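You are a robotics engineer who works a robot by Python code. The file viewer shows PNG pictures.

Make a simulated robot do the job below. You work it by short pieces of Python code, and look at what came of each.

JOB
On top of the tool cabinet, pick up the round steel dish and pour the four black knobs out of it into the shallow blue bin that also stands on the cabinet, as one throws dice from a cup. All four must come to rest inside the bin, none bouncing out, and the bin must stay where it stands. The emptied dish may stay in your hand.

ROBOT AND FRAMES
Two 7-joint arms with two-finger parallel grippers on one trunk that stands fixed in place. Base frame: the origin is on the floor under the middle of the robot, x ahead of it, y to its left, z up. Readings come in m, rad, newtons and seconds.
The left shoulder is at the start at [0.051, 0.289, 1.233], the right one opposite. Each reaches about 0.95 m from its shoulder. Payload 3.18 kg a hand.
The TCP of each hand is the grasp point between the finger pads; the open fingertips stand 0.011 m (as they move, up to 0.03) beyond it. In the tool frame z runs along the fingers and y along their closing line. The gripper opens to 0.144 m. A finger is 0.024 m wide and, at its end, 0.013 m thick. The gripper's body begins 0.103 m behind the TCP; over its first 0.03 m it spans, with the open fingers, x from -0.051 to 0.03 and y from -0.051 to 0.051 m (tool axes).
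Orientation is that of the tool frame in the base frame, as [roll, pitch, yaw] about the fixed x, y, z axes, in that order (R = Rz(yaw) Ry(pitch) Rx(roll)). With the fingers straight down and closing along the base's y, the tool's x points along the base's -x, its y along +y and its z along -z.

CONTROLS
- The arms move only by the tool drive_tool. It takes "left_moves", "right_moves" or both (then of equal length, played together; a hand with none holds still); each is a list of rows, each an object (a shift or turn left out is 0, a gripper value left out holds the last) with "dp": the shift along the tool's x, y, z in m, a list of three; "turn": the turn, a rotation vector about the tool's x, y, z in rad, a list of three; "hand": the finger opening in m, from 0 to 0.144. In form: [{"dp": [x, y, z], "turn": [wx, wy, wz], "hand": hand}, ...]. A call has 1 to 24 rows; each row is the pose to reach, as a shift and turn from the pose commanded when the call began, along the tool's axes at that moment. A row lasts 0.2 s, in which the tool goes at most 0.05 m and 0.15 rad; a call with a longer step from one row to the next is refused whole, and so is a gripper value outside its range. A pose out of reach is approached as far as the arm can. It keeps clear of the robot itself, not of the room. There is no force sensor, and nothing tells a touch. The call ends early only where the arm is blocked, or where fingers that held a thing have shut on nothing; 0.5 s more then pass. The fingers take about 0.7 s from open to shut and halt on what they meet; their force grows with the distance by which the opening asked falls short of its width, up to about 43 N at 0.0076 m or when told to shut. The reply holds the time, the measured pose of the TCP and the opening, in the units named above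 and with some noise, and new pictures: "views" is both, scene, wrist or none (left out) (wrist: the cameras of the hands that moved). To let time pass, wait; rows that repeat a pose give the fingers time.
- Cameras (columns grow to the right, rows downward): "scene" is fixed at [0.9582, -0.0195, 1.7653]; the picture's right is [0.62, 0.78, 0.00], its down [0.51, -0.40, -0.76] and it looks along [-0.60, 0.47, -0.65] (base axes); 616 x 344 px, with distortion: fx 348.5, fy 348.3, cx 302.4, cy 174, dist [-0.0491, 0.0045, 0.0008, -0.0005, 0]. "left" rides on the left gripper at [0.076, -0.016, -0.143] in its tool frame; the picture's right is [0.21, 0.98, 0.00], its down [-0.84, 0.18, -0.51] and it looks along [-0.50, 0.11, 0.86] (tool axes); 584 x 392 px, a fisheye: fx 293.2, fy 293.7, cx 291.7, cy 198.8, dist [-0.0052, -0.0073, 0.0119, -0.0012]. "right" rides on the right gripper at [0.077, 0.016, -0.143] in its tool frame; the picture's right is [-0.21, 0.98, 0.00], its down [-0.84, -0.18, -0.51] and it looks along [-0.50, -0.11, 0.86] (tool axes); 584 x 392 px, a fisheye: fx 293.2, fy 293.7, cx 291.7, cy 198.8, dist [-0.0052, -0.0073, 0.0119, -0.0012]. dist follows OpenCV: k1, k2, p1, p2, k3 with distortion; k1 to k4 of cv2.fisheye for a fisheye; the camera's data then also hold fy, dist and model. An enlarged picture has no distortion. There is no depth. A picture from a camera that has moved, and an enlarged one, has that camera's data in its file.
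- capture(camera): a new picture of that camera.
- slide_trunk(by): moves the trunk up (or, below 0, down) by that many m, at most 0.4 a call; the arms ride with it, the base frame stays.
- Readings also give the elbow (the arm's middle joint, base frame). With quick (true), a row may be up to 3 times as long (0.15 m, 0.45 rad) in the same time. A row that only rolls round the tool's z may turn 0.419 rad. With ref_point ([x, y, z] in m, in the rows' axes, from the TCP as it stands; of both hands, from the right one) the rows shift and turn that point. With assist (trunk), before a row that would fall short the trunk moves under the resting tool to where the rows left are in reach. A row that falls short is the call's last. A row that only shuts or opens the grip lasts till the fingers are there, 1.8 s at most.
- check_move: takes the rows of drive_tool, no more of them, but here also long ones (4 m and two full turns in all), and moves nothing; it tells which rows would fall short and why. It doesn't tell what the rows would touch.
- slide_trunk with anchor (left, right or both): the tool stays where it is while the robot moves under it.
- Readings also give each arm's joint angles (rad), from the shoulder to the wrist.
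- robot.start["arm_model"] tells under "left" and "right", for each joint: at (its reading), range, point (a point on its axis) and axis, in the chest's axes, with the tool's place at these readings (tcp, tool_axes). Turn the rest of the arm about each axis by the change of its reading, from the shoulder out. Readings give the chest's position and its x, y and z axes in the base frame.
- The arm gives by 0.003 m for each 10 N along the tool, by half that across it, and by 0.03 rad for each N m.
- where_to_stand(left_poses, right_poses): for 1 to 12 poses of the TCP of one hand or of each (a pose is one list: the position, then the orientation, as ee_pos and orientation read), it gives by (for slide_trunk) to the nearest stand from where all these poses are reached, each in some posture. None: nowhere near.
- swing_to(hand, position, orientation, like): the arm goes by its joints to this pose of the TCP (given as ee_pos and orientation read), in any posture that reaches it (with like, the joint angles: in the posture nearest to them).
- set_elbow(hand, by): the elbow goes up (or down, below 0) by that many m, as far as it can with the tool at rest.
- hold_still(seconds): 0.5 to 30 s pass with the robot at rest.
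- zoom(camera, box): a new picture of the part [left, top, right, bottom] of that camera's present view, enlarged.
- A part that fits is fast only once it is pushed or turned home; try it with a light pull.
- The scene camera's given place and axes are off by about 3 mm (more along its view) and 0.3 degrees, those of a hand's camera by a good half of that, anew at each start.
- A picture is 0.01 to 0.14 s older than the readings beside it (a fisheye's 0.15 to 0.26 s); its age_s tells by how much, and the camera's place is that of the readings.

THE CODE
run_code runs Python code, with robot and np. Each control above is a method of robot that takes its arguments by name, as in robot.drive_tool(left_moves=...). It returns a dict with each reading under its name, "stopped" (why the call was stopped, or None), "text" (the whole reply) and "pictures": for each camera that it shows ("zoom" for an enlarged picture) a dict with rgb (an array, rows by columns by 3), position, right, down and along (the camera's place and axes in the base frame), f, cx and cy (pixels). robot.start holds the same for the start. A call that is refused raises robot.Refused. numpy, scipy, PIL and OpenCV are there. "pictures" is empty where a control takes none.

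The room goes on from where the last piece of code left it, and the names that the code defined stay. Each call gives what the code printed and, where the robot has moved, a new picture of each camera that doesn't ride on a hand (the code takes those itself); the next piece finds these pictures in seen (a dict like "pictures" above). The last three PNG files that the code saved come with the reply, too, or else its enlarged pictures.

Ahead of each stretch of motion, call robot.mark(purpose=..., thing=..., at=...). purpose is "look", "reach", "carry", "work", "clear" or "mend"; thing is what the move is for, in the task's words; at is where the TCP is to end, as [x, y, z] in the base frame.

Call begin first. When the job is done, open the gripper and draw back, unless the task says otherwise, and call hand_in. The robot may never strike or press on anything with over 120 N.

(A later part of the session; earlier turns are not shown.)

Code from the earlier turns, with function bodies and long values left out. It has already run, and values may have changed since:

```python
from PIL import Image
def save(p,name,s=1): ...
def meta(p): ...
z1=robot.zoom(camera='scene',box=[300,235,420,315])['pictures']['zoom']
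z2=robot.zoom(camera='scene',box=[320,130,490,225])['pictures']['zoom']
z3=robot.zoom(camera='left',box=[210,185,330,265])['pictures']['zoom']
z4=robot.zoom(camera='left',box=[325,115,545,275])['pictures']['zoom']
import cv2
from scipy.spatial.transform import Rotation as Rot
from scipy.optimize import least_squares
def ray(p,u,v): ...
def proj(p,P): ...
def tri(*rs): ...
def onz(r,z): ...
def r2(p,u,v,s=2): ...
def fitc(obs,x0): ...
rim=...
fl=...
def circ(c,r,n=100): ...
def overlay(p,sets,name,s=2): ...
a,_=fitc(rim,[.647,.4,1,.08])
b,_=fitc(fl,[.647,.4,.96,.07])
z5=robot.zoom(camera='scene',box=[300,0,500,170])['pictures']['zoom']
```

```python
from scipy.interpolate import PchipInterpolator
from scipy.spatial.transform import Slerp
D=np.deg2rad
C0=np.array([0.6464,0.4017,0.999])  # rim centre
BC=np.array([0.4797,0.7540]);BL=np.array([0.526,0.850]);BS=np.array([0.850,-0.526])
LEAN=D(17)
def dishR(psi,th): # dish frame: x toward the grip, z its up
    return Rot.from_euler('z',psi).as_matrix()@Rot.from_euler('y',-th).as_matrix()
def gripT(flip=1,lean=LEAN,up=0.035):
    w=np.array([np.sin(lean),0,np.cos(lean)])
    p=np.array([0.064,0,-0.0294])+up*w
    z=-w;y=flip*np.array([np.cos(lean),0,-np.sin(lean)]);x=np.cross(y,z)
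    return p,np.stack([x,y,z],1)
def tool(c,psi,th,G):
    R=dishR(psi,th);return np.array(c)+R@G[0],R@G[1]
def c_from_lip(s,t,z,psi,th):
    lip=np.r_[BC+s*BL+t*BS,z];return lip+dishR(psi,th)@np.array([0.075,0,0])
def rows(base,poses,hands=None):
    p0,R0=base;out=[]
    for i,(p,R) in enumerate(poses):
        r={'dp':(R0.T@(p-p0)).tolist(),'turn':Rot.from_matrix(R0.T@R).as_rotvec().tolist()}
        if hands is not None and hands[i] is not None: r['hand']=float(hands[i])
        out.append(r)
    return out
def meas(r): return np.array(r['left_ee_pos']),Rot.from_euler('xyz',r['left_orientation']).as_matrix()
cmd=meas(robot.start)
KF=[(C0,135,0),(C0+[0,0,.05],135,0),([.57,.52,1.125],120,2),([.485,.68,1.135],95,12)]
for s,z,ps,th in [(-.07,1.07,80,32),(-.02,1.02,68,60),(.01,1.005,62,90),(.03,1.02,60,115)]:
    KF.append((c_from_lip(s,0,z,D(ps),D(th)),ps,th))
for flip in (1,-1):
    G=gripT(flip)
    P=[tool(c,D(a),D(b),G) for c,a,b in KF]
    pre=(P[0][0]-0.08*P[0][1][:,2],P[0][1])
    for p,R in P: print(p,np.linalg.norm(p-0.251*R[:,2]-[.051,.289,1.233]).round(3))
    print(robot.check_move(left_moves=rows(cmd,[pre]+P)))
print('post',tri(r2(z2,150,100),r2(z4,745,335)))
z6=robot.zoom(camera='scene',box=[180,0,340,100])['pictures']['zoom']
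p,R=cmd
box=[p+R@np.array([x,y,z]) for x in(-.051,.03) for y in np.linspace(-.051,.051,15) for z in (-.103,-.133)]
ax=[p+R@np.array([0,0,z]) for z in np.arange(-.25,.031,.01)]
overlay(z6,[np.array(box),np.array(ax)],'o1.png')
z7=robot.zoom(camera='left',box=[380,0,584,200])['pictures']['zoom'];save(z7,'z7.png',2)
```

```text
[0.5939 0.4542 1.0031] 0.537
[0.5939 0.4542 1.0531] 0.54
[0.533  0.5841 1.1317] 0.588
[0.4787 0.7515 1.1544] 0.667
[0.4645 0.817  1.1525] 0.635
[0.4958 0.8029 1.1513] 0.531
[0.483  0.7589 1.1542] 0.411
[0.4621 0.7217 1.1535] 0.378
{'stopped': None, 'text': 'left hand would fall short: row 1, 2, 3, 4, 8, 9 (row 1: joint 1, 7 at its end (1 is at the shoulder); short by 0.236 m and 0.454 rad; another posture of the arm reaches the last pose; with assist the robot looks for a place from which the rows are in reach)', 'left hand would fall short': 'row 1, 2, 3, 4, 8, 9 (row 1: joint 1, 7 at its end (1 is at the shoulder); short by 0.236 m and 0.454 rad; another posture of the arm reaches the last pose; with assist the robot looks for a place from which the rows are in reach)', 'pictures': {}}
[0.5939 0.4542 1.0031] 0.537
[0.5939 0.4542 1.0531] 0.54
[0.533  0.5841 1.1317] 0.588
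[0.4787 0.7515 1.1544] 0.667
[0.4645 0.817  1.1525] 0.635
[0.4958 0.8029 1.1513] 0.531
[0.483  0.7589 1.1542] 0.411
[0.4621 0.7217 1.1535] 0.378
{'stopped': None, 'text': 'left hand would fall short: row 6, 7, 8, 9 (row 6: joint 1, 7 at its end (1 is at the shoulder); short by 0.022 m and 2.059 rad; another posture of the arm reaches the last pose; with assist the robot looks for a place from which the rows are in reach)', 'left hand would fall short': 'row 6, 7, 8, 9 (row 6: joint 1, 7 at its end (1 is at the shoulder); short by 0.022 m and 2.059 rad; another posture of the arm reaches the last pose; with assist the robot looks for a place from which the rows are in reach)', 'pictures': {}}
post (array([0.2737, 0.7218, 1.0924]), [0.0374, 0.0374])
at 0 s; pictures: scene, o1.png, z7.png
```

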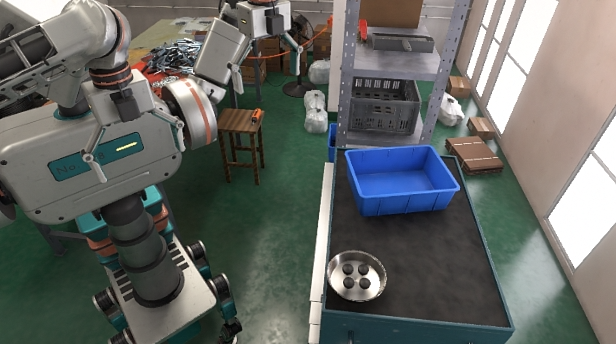

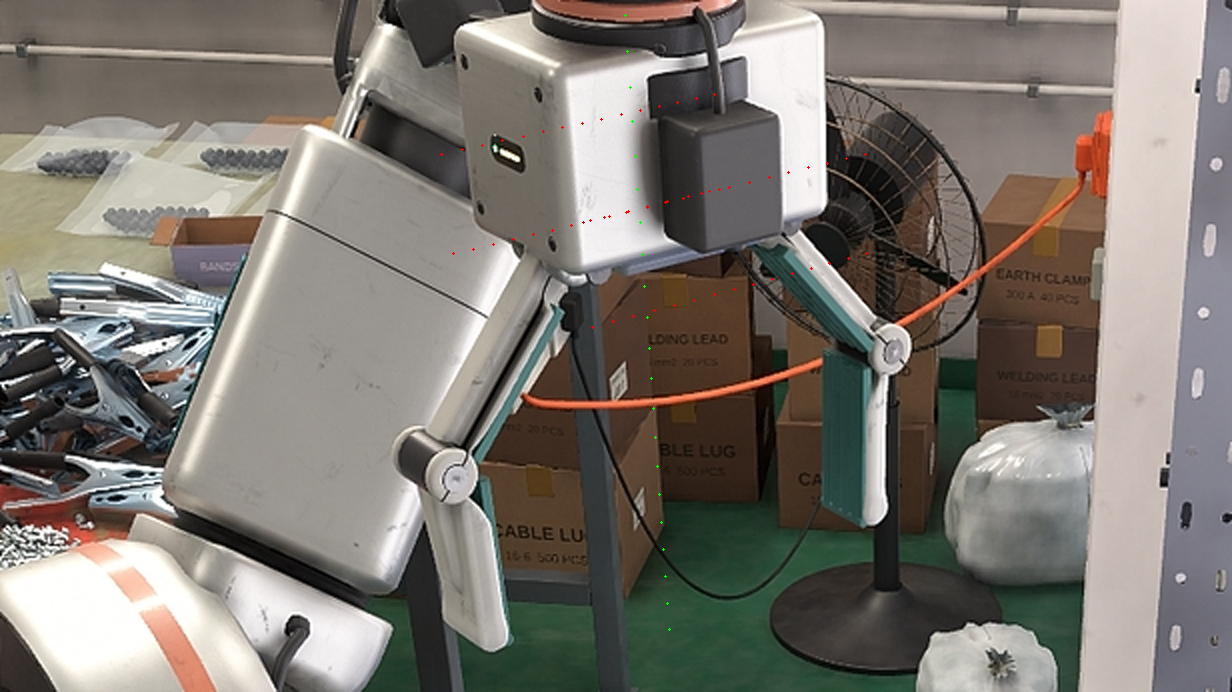

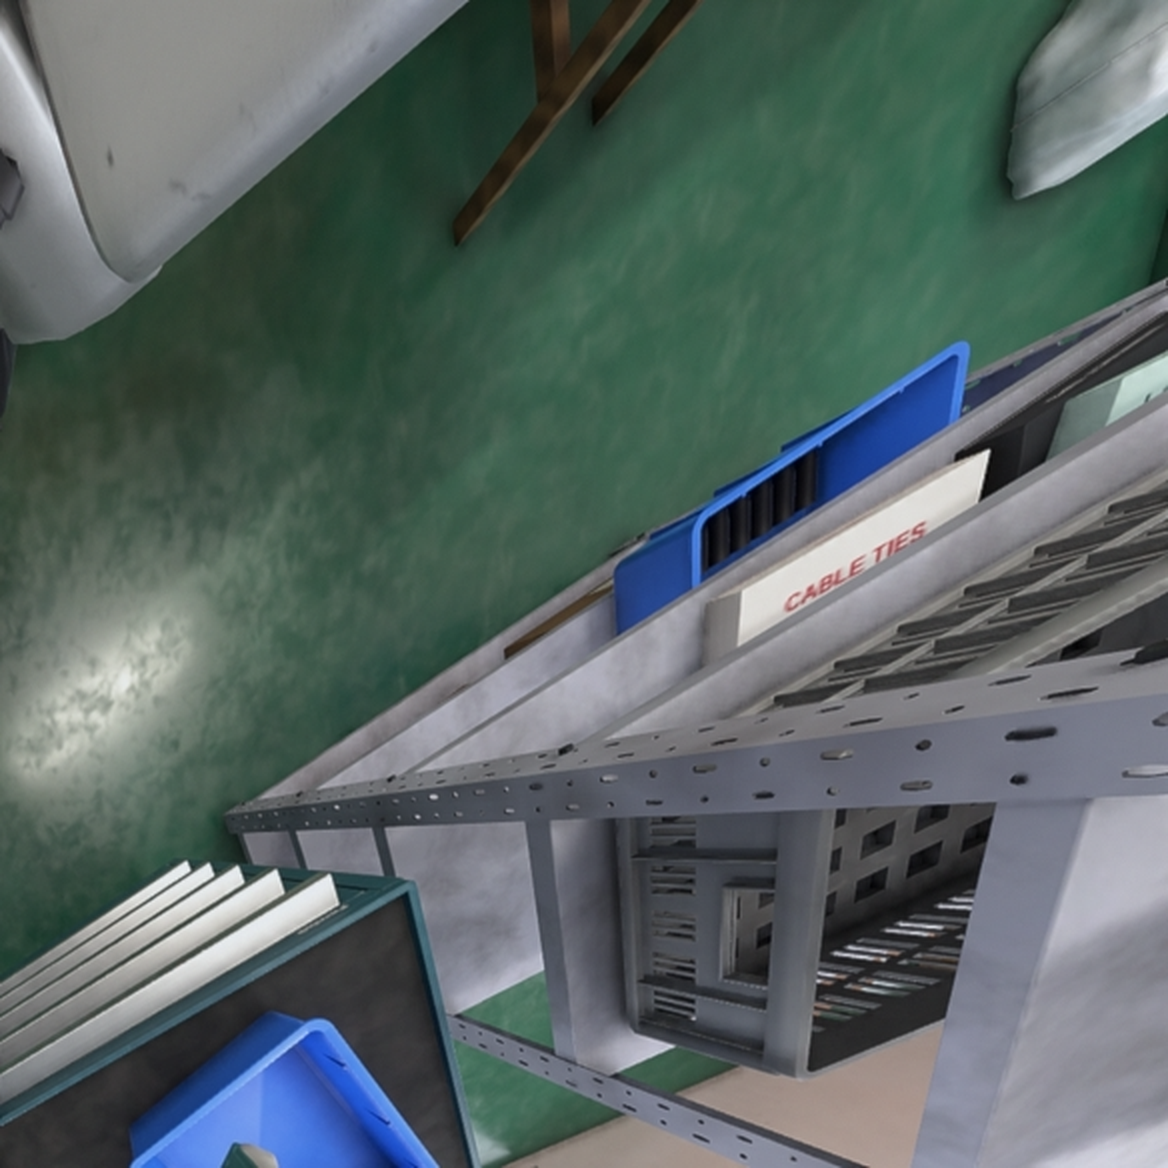

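```python
print('post',onz(r2(z7,226,820),0))
AM=robot.start['arm_model']['left']
Q0=np.array(AM['at']);RNG=np.array(AM['range']);PT=np.array(AM['point']);AX=np.array(AM['axis']);AX/=np.linalg.norm(AX,axis=1)[:,None]
CP=np.array(robot.start['chest position']);CA=np.array(robot.start['chest axes']).T
TA=np.array(AM['tool_axes']).T
def rotm(a,t):
    K=np.array([[0,-a[2],a[1]],[a[2],0,-a[0]],[-a[1],a[0],0]]);return np.eye(3)+np.sin(t)*K+(1-np.cos(t))*K@K
def fk(q,dz=0):
    R=CA.copy();t=CP+[0,0,dz];pts=[];axs=[]
    for i in range(7):
        pts.append(R@PT[i]+t);axs.append(R@AX[i])
        Ri=rotm(AX[i],q[i]-Q0[i]);t=t+R@(PT[i]-Ri@PT[i]);R=R@Ri
    return R@np.array(AM['tcp'])+t,R@TA,np.array(pts),np.array(axs)
print(fk(Q0)[:3],cmd)
def jac(q,dz=0):
    p,R,pts,axs=fk(q,dz);return p,R,np.vstack([np.cross(axs,p-pts).T,axs.T]),pts
def ik(T,q,dz=0,n=60,lim=True):
    q=np.array(q,float)
    for k in range(n):
        p,R,J,_=jac(q,dz);e=np.r_[T[0]-p,Rot.from_matrix(T[1]@R.T).as_rotvec()]
        if np.linalg.norm(e)<1e-5: break
        d=J.T@np.linalg.solve(J@J.T+1e-4*np.eye(6),e);d*=min(1,.3/np.abs(d).max());q=q+d
        if lim:q=np.clip(q,RNG[:,0],RNG[:,1])
    return q,np.linalg.norm(e)
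def selfmotion(T,q,dz=0,step=.05,N=80):
    out=[]
    for sg in(1,-1):
        qq=q.copy();prev=None;lst=[]
        for k in range(N):
            J=jac(qq,dz)[2];nv=np.linalg.svd(J)[2][-1]
            if prev is None: nv=nv*np.sign(nv[np.argmax(abs(nv))])*sg
            elif nv@prev<0: nv=-nv
            prev=nv;qq,e=ik(T,qq+step*nv,dz,lim=False);lst.append(qq.copy())
        out=lst[::-1]+[q] if sg==1 else out+lst
    return np.array(out)
def interp(A,B,n):
    rv=Rot.from_matrix(A[1].T@B[1]).as_rotvec()
    return [(A[0]+(B[0]-A[0])*s,A[1]@Rot.from_rotvec(rv*s).as_matrix()) for s in np.arange(1,n+1)/n]
np.set_printoptions(precision=3,suppress=True,linewidth=160)
G=gripT(1);P=[tool(c,D(a),D(b),G) for c,a,b in KF]
q=Q0.copy();prev=cmd
for i,T in enumerate([cmd]+P):
    for X in interp(prev,T,15): q,e=ik(X,q,lim=False)
    prev=T;print(i,q,round(e,4),fk(q)[2][3])
    if i in(0,1,4,6,8):
        for s in selfmotion(T,q)[::12]: print('      ',s,fk(s)[2][3])
```

```text
post [0.069  0.8845 0.    ]
(array([0.31  , 0.3863, 1.4079]), array([[-1.    , -0.0012,  0.001 ],
       [-0.0012,  1.    , -0.0011],
       [-0.001 , -0.0011, -1.    ]]), array([[0.0516, 0.2154, 1.2329],
       [0.0516, 0.2884, 1.2329],
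       [0.0355, 0.3569, 1.3164],
       [0.0242, 0.5064, 1.5248],
       [0.115 , 0.4803, 1.5851],
       [0.3099, 0.3866, 1.6589],
       [0.3099, 0.3865, 1.6039]])) (array([0.3091, 0.3861, 1.4084]), array([[-1.    , -0.0006,  0.003 ],
       [-0.0006,  1.    , -0.0016],
       [-0.003 , -0.0016, -1.    ]]))
0 [ 0.199  2.463  0.435  1.708 -1.468  2.44   2.653] 0.0 [0.023 0.507 1.525]
       [-0.62   3.756 -1.684  1.708 -0.539  2.724  0.599] [0.233 0.104 1.491]
       [-0.403  3.75  -1.39   1.708 -0.418  2.471  0.98 ] [0.182 0.106 1.521]
       [-0.156  3.673 -1.045  1.708 -0.404  2.268  1.342] [0.12  0.127 1.554]
       [ 0.066  3.504 -0.699  1.708 -0.49   2.121  1.704] [0.055 0.178 1.581]
       [ 0.222  3.248 -0.378  1.708 -0.674  2.058  2.06 ] [0.002 0.261 1.594]
       [ 0.293  2.941 -0.079  1.708 -0.937  2.108  2.371] [-0.02   0.363  1.583]
       [ 0.27   2.635  0.223  1.708 -1.248  2.277  2.586] [-0.003  0.459  1.551]
       [ 0.149  2.393  0.543  1.708 -1.58   2.531  2.661] [0.038 0.524 1.512]
       [-0.017  2.254  0.835  1.708 -1.927  2.837  2.569] [0.078 0.556 1.48 ]
       [-0.091  2.218  0.948  1.708 -2.287  3.181  2.289] [0.093 0.564 1.47 ]
       [ 0.007  2.268  0.797  1.708 -2.559  3.496  1.908] [0.073 0.553 1.484]
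       [ 0.156  2.401  0.529  1.708 -2.708  3.764  1.518] [0.036 0.522 1.513]
       [ 0.266  2.62   0.24   1.708 -2.741  3.995  1.119] [-0.001  0.463  1.549]
       [ 0.296  2.904 -0.045  1.709 -2.653  4.161  0.72 ] [-0.02   0.375  1.581]
1 [-0.87   2.146  0.586  1.583 -1.342  1.117  3.888] 0.0 [0.231 0.585 1.349]
       [-2.376  2.405  2.975  1.583 -3.171  2.593  3.128] [0.262 0.529 1.056]
       [-2.322  2.264  2.78   1.583 -2.795  2.313  3.41 ] [0.247 0.561 1.089]
       [-2.185  2.12   2.493  1.583 -2.457  2.041  3.626] [0.234 0.589 1.134]
       [-1.945  2.016  2.117  1.583 -2.186  1.807  3.766] [0.226 0.606 1.181]
       [-1.64   1.972  1.698  1.583 -1.972  1.617  3.846] [0.222 0.611 1.224]
       [-1.319  1.983  1.268  1.583 -1.773  1.444  3.893] [0.222 0.61  1.266]
       [-1.025  2.056  0.846  1.583 -1.541  1.257  3.909] [0.225 0.6   1.313]
       [-0.812  2.203  0.468  1.583 -1.226  1.046  3.862] [0.236 0.574 1.367]
       [-0.715  2.396  0.177  1.583 -0.82   0.862  3.7  ] [0.254 0.531 1.417]
       [-0.698  2.586 -0.037  1.583 -0.379  0.77   3.431] [0.275 0.481 1.448]
       [-0.725  2.768 -0.221  1.583  0.053  0.779  3.109] [0.299 0.427 1.463]
       [-0.791  2.961 -0.421  1.583  0.445  0.897  2.778] [0.326 0.366 1.461]
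       [-0.916  3.168 -0.669  1.584  0.754  1.137  2.487] [0.357 0.298 1.434]
       [-1.109  3.347 -0.973  1.584  0.951  1.464  2.265] [0.384 0.239 1.377]
2 [-0.775  2.157  0.584  1.569 -1.339  1.231  3.848] 0.0 [0.222 0.582 1.368]
3 [-0.515  2.046  0.431  1.34  -1.424  1.691  3.111] 0.0 [0.165 0.606 1.373]
4 [-0.615  2.139  0.258  0.817 -1.521  1.986  2.08 ] 0.0 [0.194 0.591 1.38 ]
       [-1.433  2.667 -2.034  0.817  0.622  2.734  0.781] [0.358 0.48  1.288]
       [-1.268  2.714 -1.727  0.817  0.543  2.36   1.071] [0.355 0.467 1.331]
       [-1.075  2.711 -1.378  0.817  0.315  2.068  1.32 ] [0.335 0.468 1.377]
       [-0.89   2.647 -1.028  0.817 -0.003  1.869  1.557] [0.302 0.485 1.413]
       [-0.737  2.533 -0.685  0.817 -0.387  1.774  1.776] [0.264 0.513 1.428]
       [-0.631  2.388 -0.345  0.817 -0.81   1.785  1.951] [0.229 0.545 1.423]
       [-0.593  2.234  0.008  0.817 -1.243  1.886  2.056] [0.204 0.575 1.401]
       [-0.641  2.097  0.387  0.817 -1.654  2.042  2.079] [0.191 0.597 1.37 ]
       [-0.78   2.002  0.79   0.817 -2.023  2.215  2.034] [0.189 0.61  1.339]
       [-0.98   1.95   1.201  0.817 -2.355  2.386  1.943] [0.193 0.616 1.313]
       [-1.198  1.937  1.599  0.817 -2.68   2.562  1.812] [0.2   0.617 1.291]
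       [-1.391  1.951  1.953  0.817 -3.029  2.763  1.626] [0.209 0.616 1.273]
       [-1.512  1.977  2.192  0.817 -3.41   3.021  1.361] [0.217 0.613 1.26 ]
       [-1.479  1.968  2.124  0.817 -3.713  3.368  1.024] [0.215 0.614 1.264]
5 [-0.395  2.072  0.145  1.064 -1.769  1.699  2.096] 0.0 [0.15  0.605 1.386]
6 [-0.098  2.01  -0.065  1.611 -2.288  1.402  2.588] 0.0 [0.098 0.619 1.382]
       [-0.727  2.983 -0.949  1.61   0.506  0.325  1.487] [0.303 0.371 1.485]
       [-0.65   2.924 -0.864  1.61   0.065  0.282  1.871] [0.281 0.39  1.498]
       [-0.585  2.866 -0.79   1.61  -0.388  0.292  2.247] [0.261 0.409 1.507]
       [-0.508  2.787 -0.702  1.611 -0.854  0.362  2.588] [0.237 0.434 1.512]
       [-0.395  2.647 -0.569  1.611 -1.323  0.543  2.816] [0.198 0.476 1.51 ]
       [-0.258  2.43  -0.391  1.611 -1.729  0.845  2.838] [0.149 0.535 1.484]
       [-0.144  2.178 -0.202  1.611 -2.072  1.183  2.714] [0.112 0.591 1.429]
       [-0.093  1.929  0.015  1.611 -2.394  1.506  2.517] [0.095 0.629 1.357]
       [-0.232  1.736  0.354  1.611 -2.665  1.752  2.318] [0.097 0.646 1.294]
       [-0.585  1.664  0.791  1.61  -2.788  1.854  2.22 ] [0.101 0.649 1.267]
       [-0.984  1.643  1.229  1.61  -2.847  1.9    2.172] [0.104 0.649 1.255]
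       [-1.391  1.64   1.665  1.61  -2.892  1.934  2.136] [0.106 0.649 1.246]
       [-1.796  1.65   2.101  1.61  -2.941  1.971  2.095] [0.109 0.649 1.236]
       [-2.184  1.685  2.54   1.61  -3.023  2.029  2.027] [0.115 0.648 1.22 ]
7 [-0.013  2.055 -0.36   2.075 -3.114  1.539  3.18 ] 0.0 [0.084 0.616 1.392]
8 [-0.461  2.171 -0.318  2.188 -3.835  2.18   3.347] 0.0 [0.167 0.594 1.396]
       [-1.879  3.552 -1.507  2.189 -2.835  0.868  5.924] [0.38  0.172 1.124]
       [-1.588  3.497 -1.231  2.189 -2.795  1.064  5.531] [0.403 0.189 1.214]
       [-1.314  3.362 -0.973  2.189 -2.848  1.298  5.155] [0.405 0.234 1.306]
       [-1.079  3.163 -0.758  2.188 -2.979  1.544  4.781] [0.384 0.302 1.383]
       [-0.887  2.923 -0.59   2.188 -3.171  1.779  4.401] [0.342 0.384 1.433]
       [-0.726  2.66  -0.462  2.188 -3.406  1.981  4.011] [0.284 0.469 1.45 ]
       [-0.574  2.377 -0.364  2.188 -3.664  2.128  3.612] [0.216 0.548 1.43 ]
       [-0.393  2.062 -0.307  2.188 -3.915  2.186  3.218] [0.142 0.614 1.372]
       [-0.059  1.769 -0.436  2.188 -4.084  2.13   2.917] [0.084 0.648 1.29 ]
       [ 0.384  1.674 -0.807  2.188 -4.127  2.085  2.824] [0.066 0.653 1.255]
       [ 0.822  1.649 -1.215  2.188 -4.142  2.064  2.788] [0.06  0.654 1.24 ]
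       [ 1.256  1.644 -1.628  2.188 -4.151  2.047  2.763] [0.055 0.654 1.23 ]
       [ 1.69   1.653 -2.04   2.188 -4.161  2.029  2.738] [0.051 0.654 1.219]
       [ 2.129  1.689 -2.444  2.188 -4.174  1.999  2.699] [0.045 0.652 1.201]
at 0 s; pictures: none, as the robot has not moved
```

```python
import time
t0=time.time()
G=gripT(1)
def margin(q,idx=slice(0,6)): return np.minimum(q-RNG[:,0],RNG[:,1]-q)[idx].min()
qe=np.array([-0.461,2.171,-0.318,2.188,-3.835,2.18,3.347])
for dz in(0.05,0,-.1,-.2,-.3):
    for ps in (10,30,60,90,110,125):
        q=qe.copy()
        for s in np.linspace(0,1,8):
            a=D(60+(ps-60)*s);T=tool(c_from_lip(0,0,1.015,a,D(110)),a,D(110),G);q,e=ik(T,q,dz*s,lim=False)
        if e>1e-3: print(dz,ps,'unreach');continue
        S=selfmotion(T,q,dz,step=.1,N=35);m=[margin(s) for s in S];b=S[np.argmax(m)]
        print(dz,ps,round(max(m),2),b,fk(b,dz)[2][3])
print(time.time()-t0)
```

```text
0.05 10 -1.95 [-0.583  2.287 -1.029  1.916 -4.813  1.995  4.337] [0.186 0.581 1.456]
0.05 30 -0.64 [-1.791  3.12  -1.251  2.178 -3.497  2.163  5.416] [0.404 0.326 1.192]
0.05 60 -0.32 [-0.945  2.89  -0.524  2.216 -3.171  1.801  4.403] [0.351 0.394 1.464]
0.05 90 -0.03 [-0.946  2.597  0.002  1.823 -2.886  2.18   3.541] [0.323 0.477 1.438]
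0.05 110 -0.02 [-1.145  2.583  0.214  1.383 -2.868  2.458  3.107] [0.349 0.476 1.383]
0.05 125 -0.18 [-1.333  2.745  0.057  0.911 -2.478  2.399  2.939] [0.386 0.428 1.33 ]
0 10 -1.94 [-0.285  2.328 -1.138  1.964 -4.797  1.744  4.453] [0.13  0.572 1.449]
0 30 -0.45 [ 2.342  2.358 -2.177  2.231 -3.314  0.633  2.476] [-0.109  0.564  1.054]
0 60 -0.33 [-0.769  2.896 -0.561  2.27  -3.187  1.726  4.342] [0.315 0.393 1.464]
0 90 -0.04 [-0.807  2.587 -0.016  1.871 -2.907  2.195  3.441] [0.298 0.48  1.423]
0 110 -0.04 [-1.019  2.604  0.154  1.433 -2.84   2.447  3.06 ] [0.337 0.471 1.37 ]
0 125 -0.09 [-1.23   2.651  0.221  0.98  -2.882  2.652  2.687] [0.368 0.454 1.311]
-0.1 10 -1.91 [ 0.018  2.497 -1.199  1.999 -4.77   1.416  4.707] [0.06  0.531 1.406]
-0.1 30 -0.06 [ 2.556  2.288 -2.011  2.27  -2.923  0.918  1.972] [-0.059  0.581  0.945]
-0.1 60 -0.3 [-0.372  2.857 -0.57   2.31  -3.164  1.547  4.089] [0.203 0.407 1.444]
-0.1 90 -0.05 [-0.556  2.616 -0.058  1.905 -2.865  2.146  3.273] [0.245 0.473 1.382]
-0.1 110 -0.05 [-0.809  2.617  0.117  1.469 -2.901  2.492  2.858] [0.303 0.468 1.328]
-0.1 125 -0.11 [-1.034  2.668  0.158  1.027 -2.968  2.713  2.493] [0.349 0.45  1.271]
-0.2 10 -1.91 [-0.494  2.848 -1.401  1.951 -4.768  1.991  4.959] [0.219 0.423 1.328]
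-0.2 30 0.07 [ 2.308  2.055 -1.662  2.217 -2.791  1.046  2.039] [-0.052  0.625  0.936]
-0.2 60 -0.17 [ 0.014  2.739 -0.479  2.255 -3.021  1.399  3.663] [0.077 0.444 1.362]
-0.2 90 -0.05 [-0.356  2.585 -0.007  1.858 -2.914  2.172  2.986] [0.19  0.481 1.311]
-0.2 110 -0.09 [-0.65   2.64   0.113  1.42  -2.955  2.504  2.636] [0.272 0.46  1.268]
-0.2 125 -0.15 [-0.9    2.711  0.105  0.962 -2.985  2.686  2.316] [0.332 0.437 1.213]
-0.3 10 0.19 [ 0.889  2.373 -0.847  1.822 -2.631 -0.211  3.257] [-0.125  0.558  1.104]
-0.3 30 0.3 [ 1.295  2.065 -0.767  2.078 -2.564  0.865  2.362] [-0.09   0.619  0.997]
-0.3 60 0.01 [ 0.277  2.548 -0.291  2.114 -2.848  1.398  3.126] [0.001 0.499 1.227]
-0.3 90 -0.03 [-0.232  2.591  0.06   1.73  -2.897  2.135  2.739] [0.155 0.477 1.228]
-0.3 110 -0.12 [-0.552  2.687  0.119  1.281 -2.943  2.438  2.445] [0.252 0.445 1.195]
-0.3 125 -0.18 [-0.851  2.75   0.111  0.759 -3.01   2.604  2.114] [0.327 0.424 1.131]
2.11712908744812
at 0 s; pictures: none, as the robot has not moved
```

```python
def flipw(q):
    d=2*np.arctan(2/np.tan(q[5]/2));r=q.copy();r[4]+=2*np.pi-d;r[5]*=-1;r[6]-=d;return r
KF=[(C0+[0,0,.12],135,0),(C0,135,0),([.575,.51,1.118],130,2),([.495,.665,1.125],115,10)]
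for s,t,z,ps,th in [(-.08,0.02,1.07,95,32),(-.035,0.01,1.02,75,60),(.0,0,1.005,64,90),(.02,0,1.02,60,115),(.03,0,1.06,60,130)]:
    KF.append((c_from_lip(s,t,z,D(ps),D(th)),ps,th))
P=[tool(c,D(a),D(b),G) for c,a,b in KF]
for dz in (0,):
    q,e=ik(P[1],flipw(np.array([-0.87,2.146,0.586,1.583,-1.342,1.117,3.888])),dz,lim=False);prev=P[1]
    for i,T in enumerate(P):
        for X in interp(prev,T,15): q,e=ik(X,q,dz,lim=False)
        prev=T;print(i,q,round(e,4),fk(q,dz)[2][3])
        if i==0: qs=q.copy()
        for s in selfmotion(T,q,dz,N=96)[::12]:
            if margin(s,slice(1,7))>-.1 or 1: 
                if margin(s,slice(3,7))>-.05 and s[1]<2.6: print('      ',s,fk(s,dz)[2][3],round(margin(s,slice(0,7)),2))
for s in np.linspace(0,1,9):
    p,R,pts,_=fk(Q0+(qs-Q0)*s);print(p,R[:,2])
```

```text
[-0.87   2.145  0.586  1.584  2.404 -1.117  1.353] [0.231 0.585 1.349] 0.28
       [-0.732  2.34   0.25   1.584  2.677 -0.906  1.096] [0.248 0.545 1.404] 0.19
2 [-0.498  1.957  0.516  1.476  2.599 -1.674  1.287] 0.0 [0.148 0.62  1.353]
       [-2.064  1.98   2.684  1.475  2.545 -2.621  1.984] [0.203 0.617 1.182] -0.91
       [-1.829  1.872  2.304  1.475  2.472 -2.325  1.765] [0.183 0.629 1.219] -0.68
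       [-1.497  1.82   1.862  1.475  2.468 -2.142  1.638] [0.17  0.634 1.25 ] -0.34
       [-1.139  1.814  1.411  1.475  2.485 -2.003  1.54 ] [0.161 0.634 1.277] 0.01
       [-0.79   1.851  0.96   1.475  2.52  -1.861  1.437] [0.154 0.631 1.308] 0.34
       [-0.498  1.957  0.516  1.476  2.599 -1.674  1.287] [0.148 0.62  1.353] 0.26
       [-0.352  2.16   0.134  1.476  2.782 -1.44   1.048] [0.153 0.589 1.415] 0.08
3 [-0.517  1.927  0.516  1.052  2.675 -2.066  0.825] 0.0 [0.146 0.624 1.342]
       [-1.685  1.858  2.299  1.052  2.63  -2.854  1.451] [0.179 0.631 1.239] -0.53
       [-1.419  1.817  1.896  1.052  2.552 -2.597  1.238] [0.166 0.634 1.26 ] -0.27
       [-1.097  1.809  1.442  1.052  2.553 -2.42   1.103] [0.157 0.635 1.282] 0.05
       [-0.779  1.84   0.979  1.052  2.588 -2.258  0.979] [0.15  0.632 1.307] 0.27
       [-0.517  1.927  0.516  1.052  2.675 -2.066  0.825] [0.146 0.624 1.342] 0.19
       [-0.396  2.091  0.092  1.052  2.862 -1.839  0.609] [0.152 0.603 1.39 ] 0.0
4 [-0.464  1.891  0.537  1.164  2.256 -2.071  0.521] 0.0 [0.134 0.629 1.337]
       [-1.748  1.838  2.357  1.163  2.188 -2.787  0.927] [0.171 0.634 1.233] -0.6
       [-1.442  1.79   1.919  1.163  2.156 -2.567  0.789] [0.157 0.637 1.257] -0.29
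       [-1.095  1.781  1.461  1.163  2.166 -2.415  0.705] [0.148 0.638 1.278] 0.06
       [-0.754  1.808  1.     1.163  2.194 -2.266  0.625] [0.14  0.636 1.302] 0.4
       [-0.464  1.891  0.537  1.164  2.256 -2.071  0.521] [0.134 0.629 1.337] 0.61
       [-0.319  2.062  0.112  1.164  2.398 -1.795  0.356] [0.137 0.608 1.389] 0.46
       [-0.341  2.283 -0.228  1.164  2.645 -1.513  0.131] [0.159 0.569 1.441] 0.22
5 [-0.408  1.754  0.528  1.634  1.615 -1.908  0.47 ] 0.0 [0.109 0.643 1.297]
       [-2.293  2.544  3.559  1.634  0.624 -2.538 -0.22 ] [0.29  0.504 1.059] -1.14
       [-2.383  2.349  3.406  1.634  1.018 -2.669  0.122] [0.245 0.553 1.071] -1.23
       [-2.452  2.064  3.167  1.634  1.361 -2.59   0.393] [0.184 0.609 1.12 ] -1.3
       [-2.322  1.8    2.769  1.634  1.504 -2.324  0.465] [0.14 0.64 1.19] -1.17
       [-1.974  1.707  2.314  1.634  1.544 -2.192  0.473] [0.126 0.646 1.224] -0.82
       [-1.58   1.679  1.867  1.634  1.562 -2.126  0.475] [0.121 0.647 1.241] -0.43
       [-1.179  1.676  1.425  1.634  1.576 -2.073  0.475] [0.117 0.647 1.255] -0.03
       [-0.781  1.693  0.981  1.634  1.59  -2.013  0.474] [0.113 0.647 1.27 ] 0.37
       [-0.408  1.754  0.528  1.634  1.615 -1.908  0.47 ] [0.109 0.643 1.297] 0.74
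       [-0.18   1.948  0.102  1.634  1.675 -1.645  0.451] [0.107 0.626 1.362] 0.62
       [-0.206  2.253 -0.189  1.634  1.783 -1.243  0.391] [0.129 0.575 1.447] 0.31
       [-0.331  2.546 -0.419  1.634  1.954 -0.846  0.262] [0.176 0.503 1.501] 0.02
6 [-0.41   1.408  0.503  2.095  0.848 -1.96   0.499] 0.0 [0.059 0.65  1.182]
       [ 1.533 -0.333  1.545  2.095 -0.256 -0.831 -2.511] [0.406 0.199 1.218] 0.07
       [ 1.249 -0.289  1.276  2.095 -0.31  -1.008 -2.101] [0.393 0.213 1.126] 0.11
       [ 0.973 -0.167  1.017  2.095 -0.27  -1.225 -1.711] [0.36  0.254 1.04 ] 0.23
       [ 0.73   0.024  0.794  2.095 -0.152 -1.455 -1.327] [0.309 0.319 0.975] 0.42
       [ 0.526  0.263  0.616  2.095  0.027 -1.673 -0.941] [0.246 0.4   0.945] 0.42
       [ 0.35   0.532  0.475  2.095  0.247 -1.856 -0.548] [0.181 0.485 0.954] 0.42
       [ 0.181  0.828  0.368  2.095  0.486 -1.981 -0.15 ] [0.122 0.564 1.004] 0.42
       [-0.03   1.155  0.316  2.095  0.714 -2.014  0.238] [0.076 0.625 1.094] 0.42
       [-0.41   1.408  0.503  2.095  0.848 -1.96   0.499] [0.059 0.65  1.182] 0.42
       [-0.855  1.478  0.887  2.095  0.881 -1.929  0.575] [0.057 0.653 1.212] 0.3
       [-1.292  1.497  1.296  2.095  0.895 -1.913  0.609] [0.057 0.654 1.226] -0.14
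       [-1.727  1.499  1.708  2.095  0.905 -1.9    0.635] [0.057 0.654 1.236] -0.57
       [-2.162  1.487  2.119  2.095  0.915 -1.883  0.663] [0.057 0.653 1.249] -1.01
       [-2.604  1.443  2.517  2.095  0.933 -1.853  0.713] [0.059 0.652 1.27 ] -1.45
       [-3.037  1.258  2.806  2.095  0.972 -1.739  0.862] [0.071 0.638 1.338] -1.88
       [-3.31   0.889  2.79   2.095  0.991 -1.475  1.129] [0.119 0.578 1.446] -2.16
       [-3.517  0.528  2.665  2.095  0.932 -1.182  1.414] [0.191 0.484 1.508] -2.36
7 [-0.599  1.316  0.374  2.218  0.178 -1.942  0.694] 0.0 [0.03  0.644 1.15 ]
       [ 0.941 -0.41   1.334  2.218  0.502 -0.718 -2.634] [0.335 0.171 1.034] -0.01
       [ 0.71  -0.331  1.115  2.218  0.229 -0.663 -2.216] [0.291 0.196 0.973] 0.07
       [ 0.51  -0.213  0.928  2.218 -0.034 -0.685 -1.769] [0.243 0.236 0.926] 0.19
       [ 0.321 -0.046  0.756  2.218 -0.242 -0.789 -1.309] [0.187 0.293 0.893] 0.3
       [ 0.139  0.182  0.597  2.218 -0.344 -0.978 -0.861] [0.125 0.372 0.885] 0.3
       [-0.03   0.458  0.462  2.218 -0.326 -1.225 -0.443] [0.068 0.462 0.912] 0.3
       [-0.186  0.754  0.362  2.218 -0.212 -1.489 -0.05 ] [0.031 0.546 0.974] 0.3
       [-0.351  1.049  0.308  2.218 -0.031 -1.738  0.334] [0.019 0.609 1.06 ] 0.3
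       [-0.599  1.316  0.374  2.218  0.178 -1.942  0.694] [0.03  0.644 1.15 ] 0.3
       [-1.008  1.449  0.689  2.218  0.304 -2.037  0.891] [0.043 0.652 1.199] 0.14
       [-1.443  1.486  1.088  2.218  0.353 -2.07   0.967] [0.05  0.653 1.218] -0.29
       [-1.876  1.496  1.499  2.218  0.384 -2.089  1.015] [0.055 0.654 1.23 ] -0.72
       [-2.309  1.491  1.911  2.218  0.413 -2.106  1.059] [0.059 0.654 1.24 ] -1.16
       [-2.744  1.467  2.316  2.218  0.453 -2.128  1.119] [0.065 0.653 1.255] -1.59
       [-3.175  1.381  2.682  2.218  0.543 -2.171  1.255] [0.082 0.649 1.287] -2.02
       [-3.497  1.131  2.834  2.218  0.754 -2.231  1.58 ] [0.131 0.622 1.359] -2.35
       [-3.705  0.779  2.787  2.218  0.968 -2.177  1.95 ] [0.212 0.552 1.429] -2.55
8 [-0.54   1.35   0.164  2.176 -0.064 -2.083  0.879] 0.0 [0.039 0.645 1.153]
       [-3.654  1.315  2.98   2.176  0.655 -2.617  1.686] [0.122 0.642 1.293] -2.5
       [-3.422  1.489  2.859  2.176  0.356 -2.423  1.356] [0.086 0.652 1.245] -2.27
       [-2.998  1.537  2.468  2.176  0.274 -2.364  1.264] [0.077 0.653 1.229] -1.85
       [-2.57   1.547  2.049  2.176  0.25  -2.346  1.238] [0.074 0.653 1.225] -1.42
       [-2.143  1.55   1.628  2.176  0.235 -2.335  1.221] [0.072 0.653 1.222] -0.99
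       [-1.716  1.548  1.207  2.176  0.222 -2.325  1.206] [0.071 0.653 1.219] -0.56
       [-1.288  1.541  0.788  2.176  0.202 -2.31   1.184] [0.069 0.653 1.215] -0.14
       [-0.859  1.512  0.38   2.176  0.153 -2.271  1.128] [0.063 0.652 1.204] 0.29
       [-0.54   1.35   0.164  2.176 -0.064 -2.083  0.879] [0.039 0.645 1.153] 0.34
       [-0.405  1.095  0.195  2.176 -0.34  -1.79   0.544] [0.015 0.615 1.073] 0.34
       [-0.29   0.817  0.276  2.176 -0.574 -1.463  0.226] [0.01  0.56  0.992] 0.34
       [-0.164  0.527  0.384  2.176 -0.752 -1.116 -0.084] [0.028 0.482 0.924] 0.34
       [-0.017  0.246  0.52   2.176 -0.844 -0.769 -0.417] [0.071 0.392 0.883] 0.34
       [ 0.139  0.017  0.67   2.176 -0.77  -0.48  -0.823] [0.124 0.314 0.876] 0.34
       [ 0.259 -0.118  0.786  2.176 -0.499 -0.326 -1.283] [0.164 0.268 0.886] 0.28
       [ 0.344 -0.195  0.868  2.176 -0.14  -0.271 -1.739] [0.191 0.241 0.898] 0.21
       [ 0.42  -0.254  0.944  2.176  0.246 -0.269 -2.182] [0.213 0.222 0.912] 0.15
[0.31  0.386 1.408] [ 0.001 -0.001 -1.   ]
[0.373 0.31  1.402] [ 0.089 -0.354 -0.931]
[0.439 0.23  1.442] [ 0.2   -0.725 -0.659]
[0.523 0.203 1.515] [ 0.391 -0.889 -0.238]
[0.626 0.256 1.56 ] [ 0.672 -0.736  0.085]
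[0.717 0.361 1.517] [ 0.922 -0.381  0.071]
[0.749 0.452 1.385] [ 0.955 -0.082 -0.285]
[0.7   0.482 1.228] [ 0.684 -0.029 -0.729]
[0.594 0.454 1.123] [ 0.207 -0.207 -0.956]
at 0 s; pictures: none, as the robot has not moved
```

```python
TG=tool(C0,D(137),0,G)
PRE=(TG[0]-0.15*TG[1][:,2],TG[1])
ql,e=ik(PRE,np.array([-0.6,1.98,0.58,1.6,2.45,-1.5,1.4]));print(ql,e,margin(ql,slice(0,7)))
robot.mark(purpose='reach',thing='round steel dish',at=TG[0].tolist())
try:
    r=robot.swing_to(hand='left',position=PRE[0].tolist(),orientation=Rot.from_matrix(PRE[1]).as_euler('xyz').tolist(),like=ql.tolist())
    print(r['text']);cmd=PRE
    L1=robot.capture(camera='left')['pictures']['left'];overlay(L1,[circ(C0,.075),circ(C0-[0,0,.0294],.0633)],'l1.png')
except robot.Refused as ex: print('refused',ex)
```

```text
[-0.559  2.074  0.605  1.576  2.576 -1.53   1.529] 8.522950992381498e-08 0.28630808432763244
clock: 7.2
left_ee_pos: [0.561, 0.4836, 1.1466]
left_orientation: [-2.844, 0.0, -2.321]
left_gripper_width: 0.1439
left_joint angles: [-0.531, 2.1, 0.55, 1.573, 2.599, -1.497, 1.499]
left_elbow: [0.1718, 0.594, 1.3876]
right_ee_pos: [0.3362, 0.0631, 1.3418]
right_orientation: [3.139, 0.002, 3.14]
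right_gripper_width: 0.1437
right_joint angles: [2.368, 0.002, -1.435, 1.388, -1.606, 2.255, -2.414]
right_elbow: [0.305, -0.2604, 1.4941]
trunk travel left (down, up): [-0.313, 0.057]
chest position: [0.0316, -0.0003, 1.2326]
chest axes: [[1.0, 0.0, -0.0054], [0.0, 1.0, 0.0001], [0.0054, -0.0001, 1.0]]
at 7 s; pictures: scene, l1.png
```

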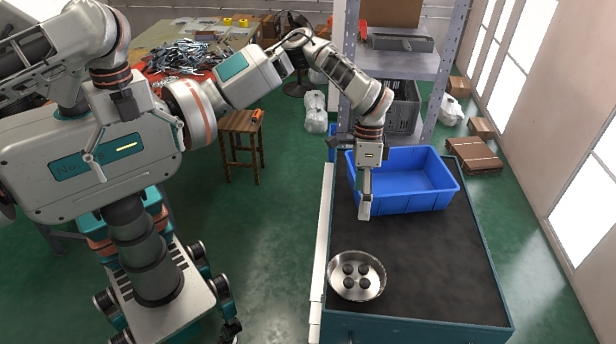

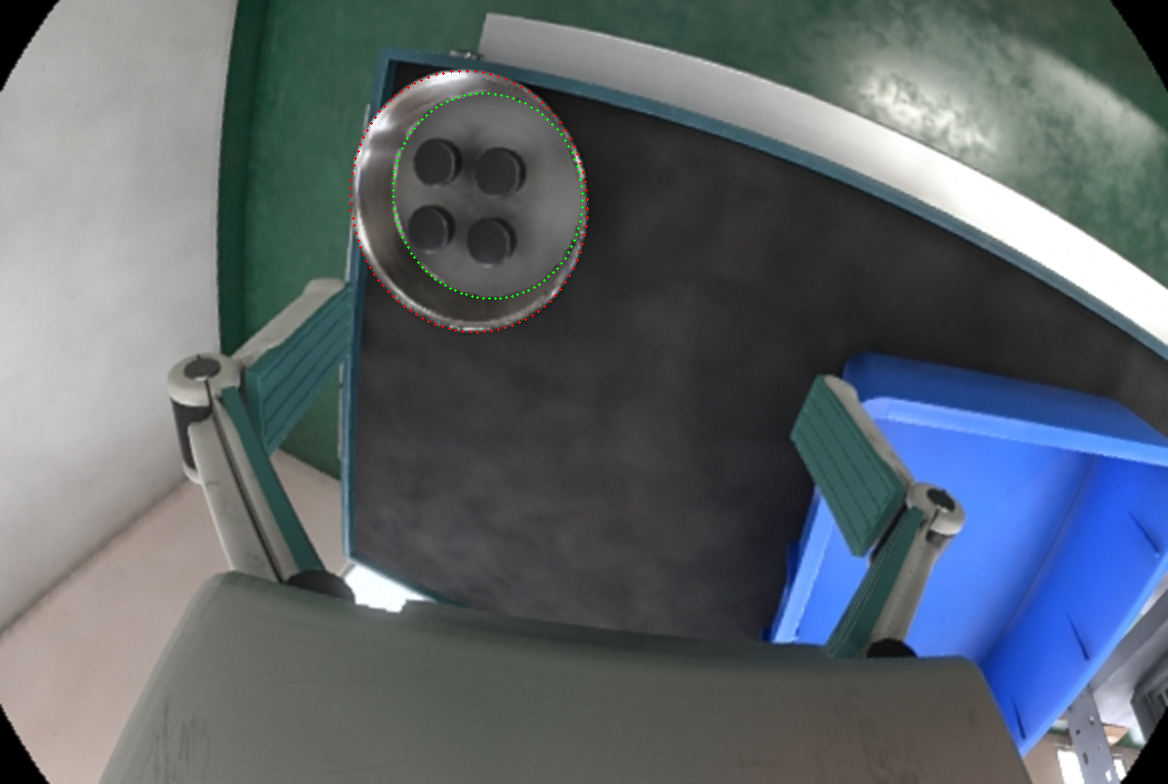

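```python
print(robot.check_move(left_moves=rows(cmd,[TG]+P[2:]))['text'])
z8=robot.zoom(camera='left',box=[165,28,305,172])['pictures']['zoom'];print(meta(z8))
save(z8,'z8.png',2)
z9=robot.zoom(camera='scene',box=[305,247,408,305])['pictures']['zoom'];save(z9,'z9.png',2)
z10=robot.zoom(camera='scene',box=[270,70,470,230])['pictures']['zoom'];save(z10,'z10.png',2)
```

```text
every row is in reach
{'position': array([0.488, 0.445, 1.287]), 'right': array([-0.826,  0.486, -0.284]), 'down': array([0.342, 0.835, 0.432]), 'along': array([ 0.447,  0.26 , -0.856]), 'f': 939.0, 'cx': 516.7, 'cy': 669.8, 'age_s': 0.197}
at 7 s; pictures: scene, z8.png, z9.png, z10.png
```

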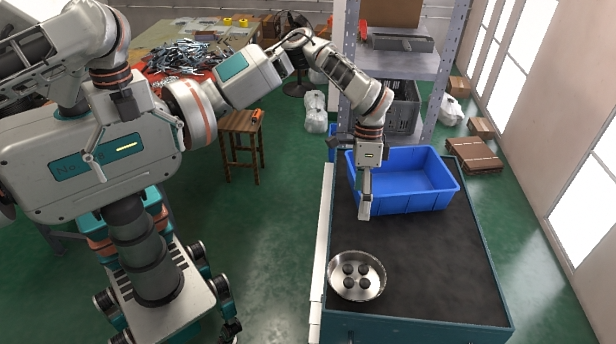

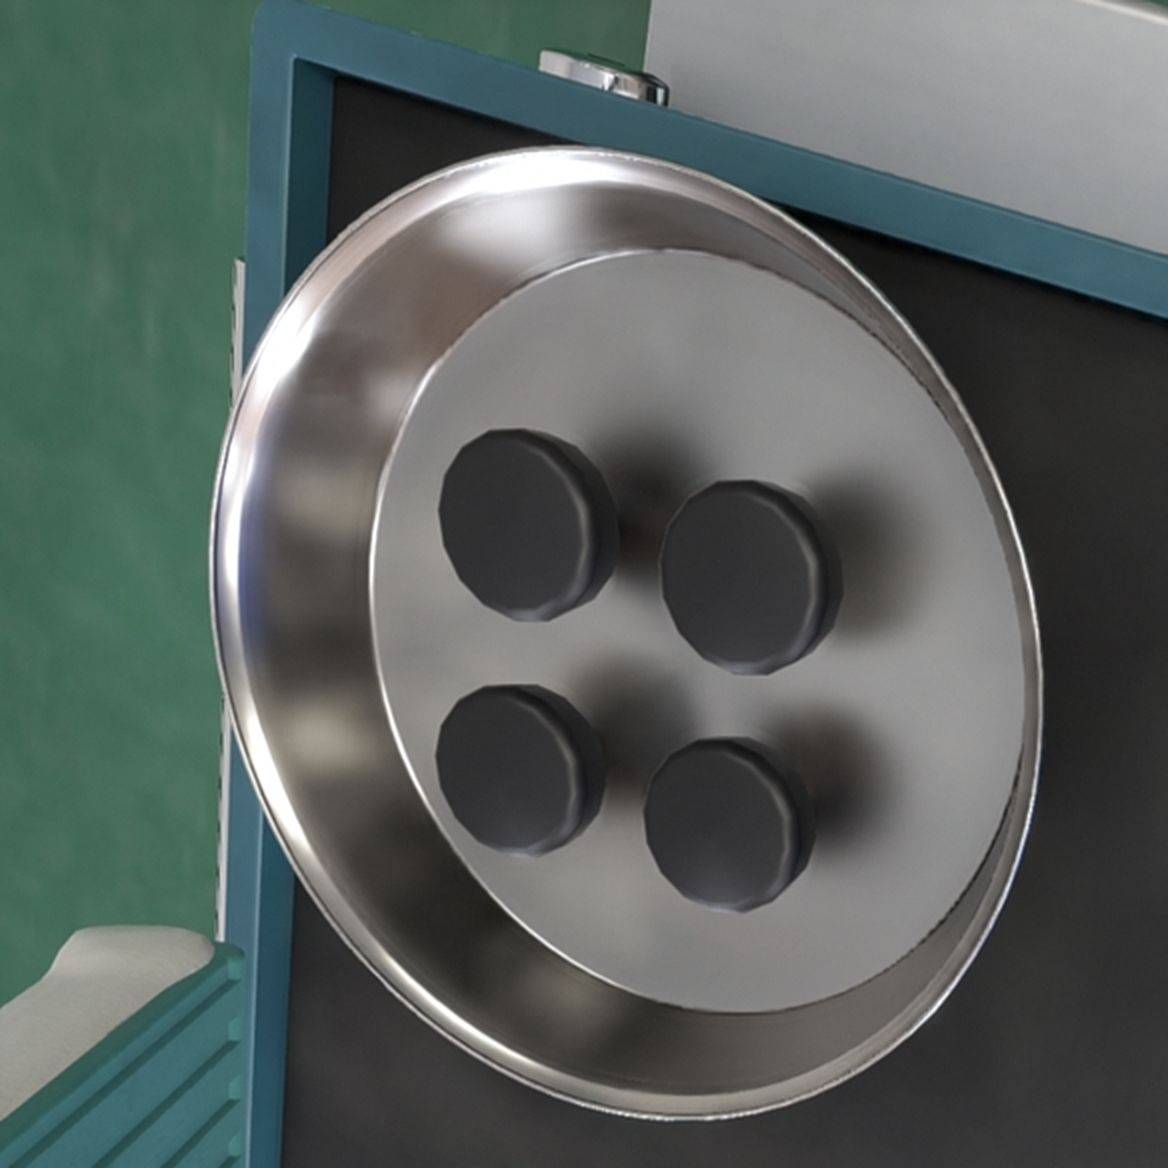

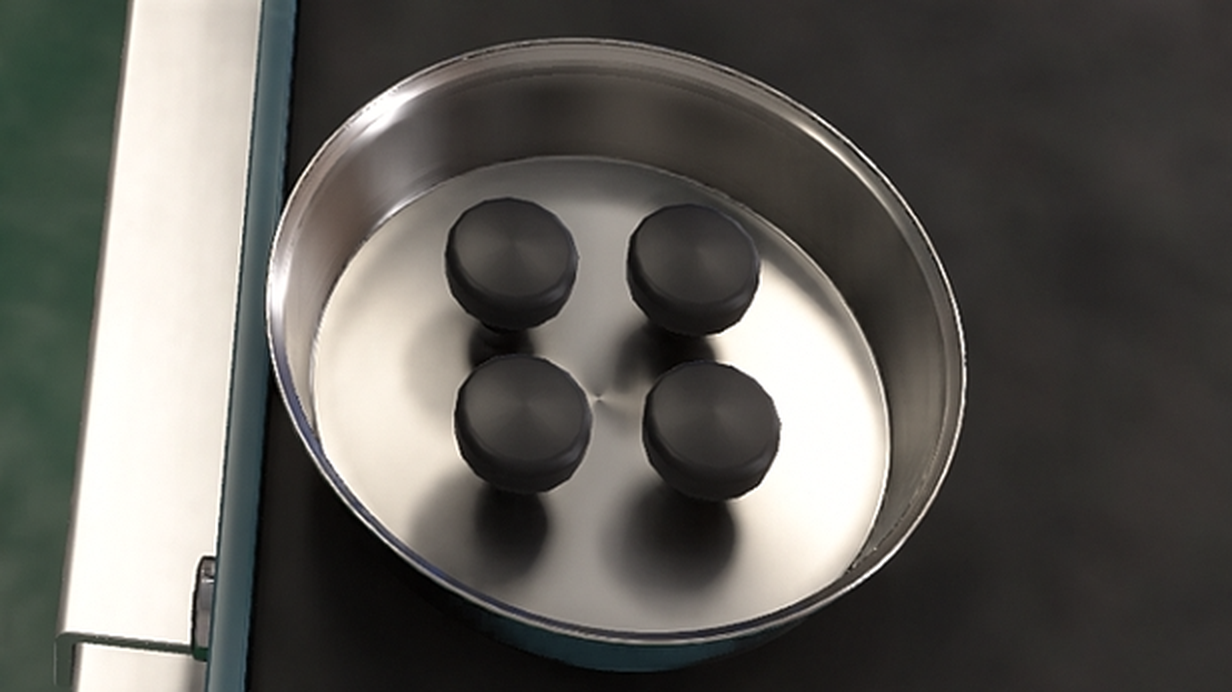

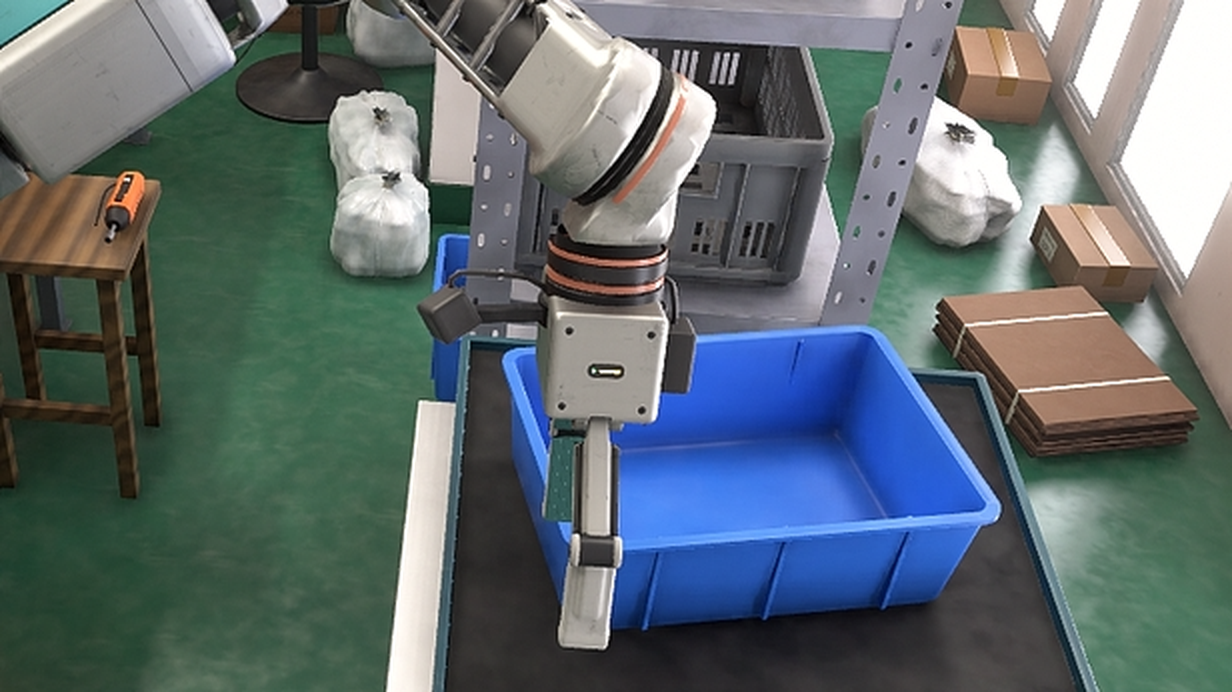

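```python
np.set_printoptions(precision=4,suppress=True,linewidth=160)
rim8=[r2(z8,*p) for p in [(560,146),(209,550),(1044,690),(695,1122)]]
fl8=[r2(z8,*p) for p in [(650,249),(371,590),(1025,700),(750,1013)]]
print(fitc(rim+rim8*3,[.647,.4,1,.08]),fitc(fl+fl8*2,[.647,.4,.97,.06]))
print('flare',fitc([r2(z9,570,72),r2(z9,947,380),r2(z8,715,1095),r2(z8,250,560),r2(z8,590,185)],[.647,.4,1,.07]))
print('mat',tri(r2(z8,333,73),r2(z3,166,491)))
def go(poses,hands=None,views=None,**kw):
    global cmd
    a=dict(left_moves=rows(cmd,poses,hands),**kw)
    if views:a['views']=views
    r=robot.drive_tool(**a)
    m=meas(r);err=np.linalg.norm(m[0]-poses[-1][0]);ea=Rot.from_matrix(m[1].T@poses[-1][1]).magnitude()
    print('stopped',r['stopped'],'err',round(err,4),round(ea,4),'pos',r['left_ee_pos'],'w',r['left_gripper_width'],'q',r['left_joint angles'],'elbow',r['left_elbow'],'t',r['clock'])
    if r['stopped'] or err>.006 or ea>.04: print(r['text']);cmd=m
    else: cmd=poses[-1]
    return r
def ease(A,B,n):
    rv=Rot.from_matrix(A[1].T@B[1]).as_rotvec();u=np.arange(1,n+1)/n
    return [(A[0]+(B[0]-A[0])*s,A[1]@Rot.from_rotvec(rv*s).as_matrix()) for s in 3*u**2-2*u**3]
PRE2=(TG[0]-0.04*TG[1][:,2],TG[1])
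r=go(ease(cmd,PRE2,6),[0.026]*6)
L2=robot.capture(camera='left')['pictures']['left'];overlay(L2,[circ(C0,.075),circ(C0-[0,0,.0294],.0633)],'l1.png')
za=robot.zoom(camera='scene',box=[305,215,408,273])['pictures']['zoom']
zb=robot.zoom(camera='left',box=[230,90,360,220])['pictures']['zoom']
p,R=meas(r);w=r['left_gripper_width']
def tipl(z): return np.array([p+R@np.array([x,y,z]) for x in np.linspace(-.012,.012,9) for y in(-w/2,w/2)])
overlay(za,[tipl(.02),tipl(.03)],'o1.png');overlay(zb,[tipl(.02),tipl(.03),circ(C0,.075,300)],'o2.png')
```

```text
(array([0.6464, 0.4019, 0.9987, 0.075 ]), np.float64(0.001805235813953851)) (array([0.6462, 0.4015, 0.9695, 0.0632]), np.float64(0.0014646989232937405))
flare (array([0.6476, 0.4022, 0.9906, 0.0718]), np.float64(0.0002789658453469096))
mat (array([0.6509, 0.2946, 0.9652]), [0.0008, 0.0008])
stopped None err 0.0015 0.0032 pos [0.5833, 0.4604, 1.0428] w 0.0254 q [-0.77, 2.117, 0.576, 1.611, 2.426, -1.213, 1.436] elbow [0.2119, 0.5913, 1.362] t 9.0
at 9 s; pictures: scene, l1.png, o1.png, o2.png
```

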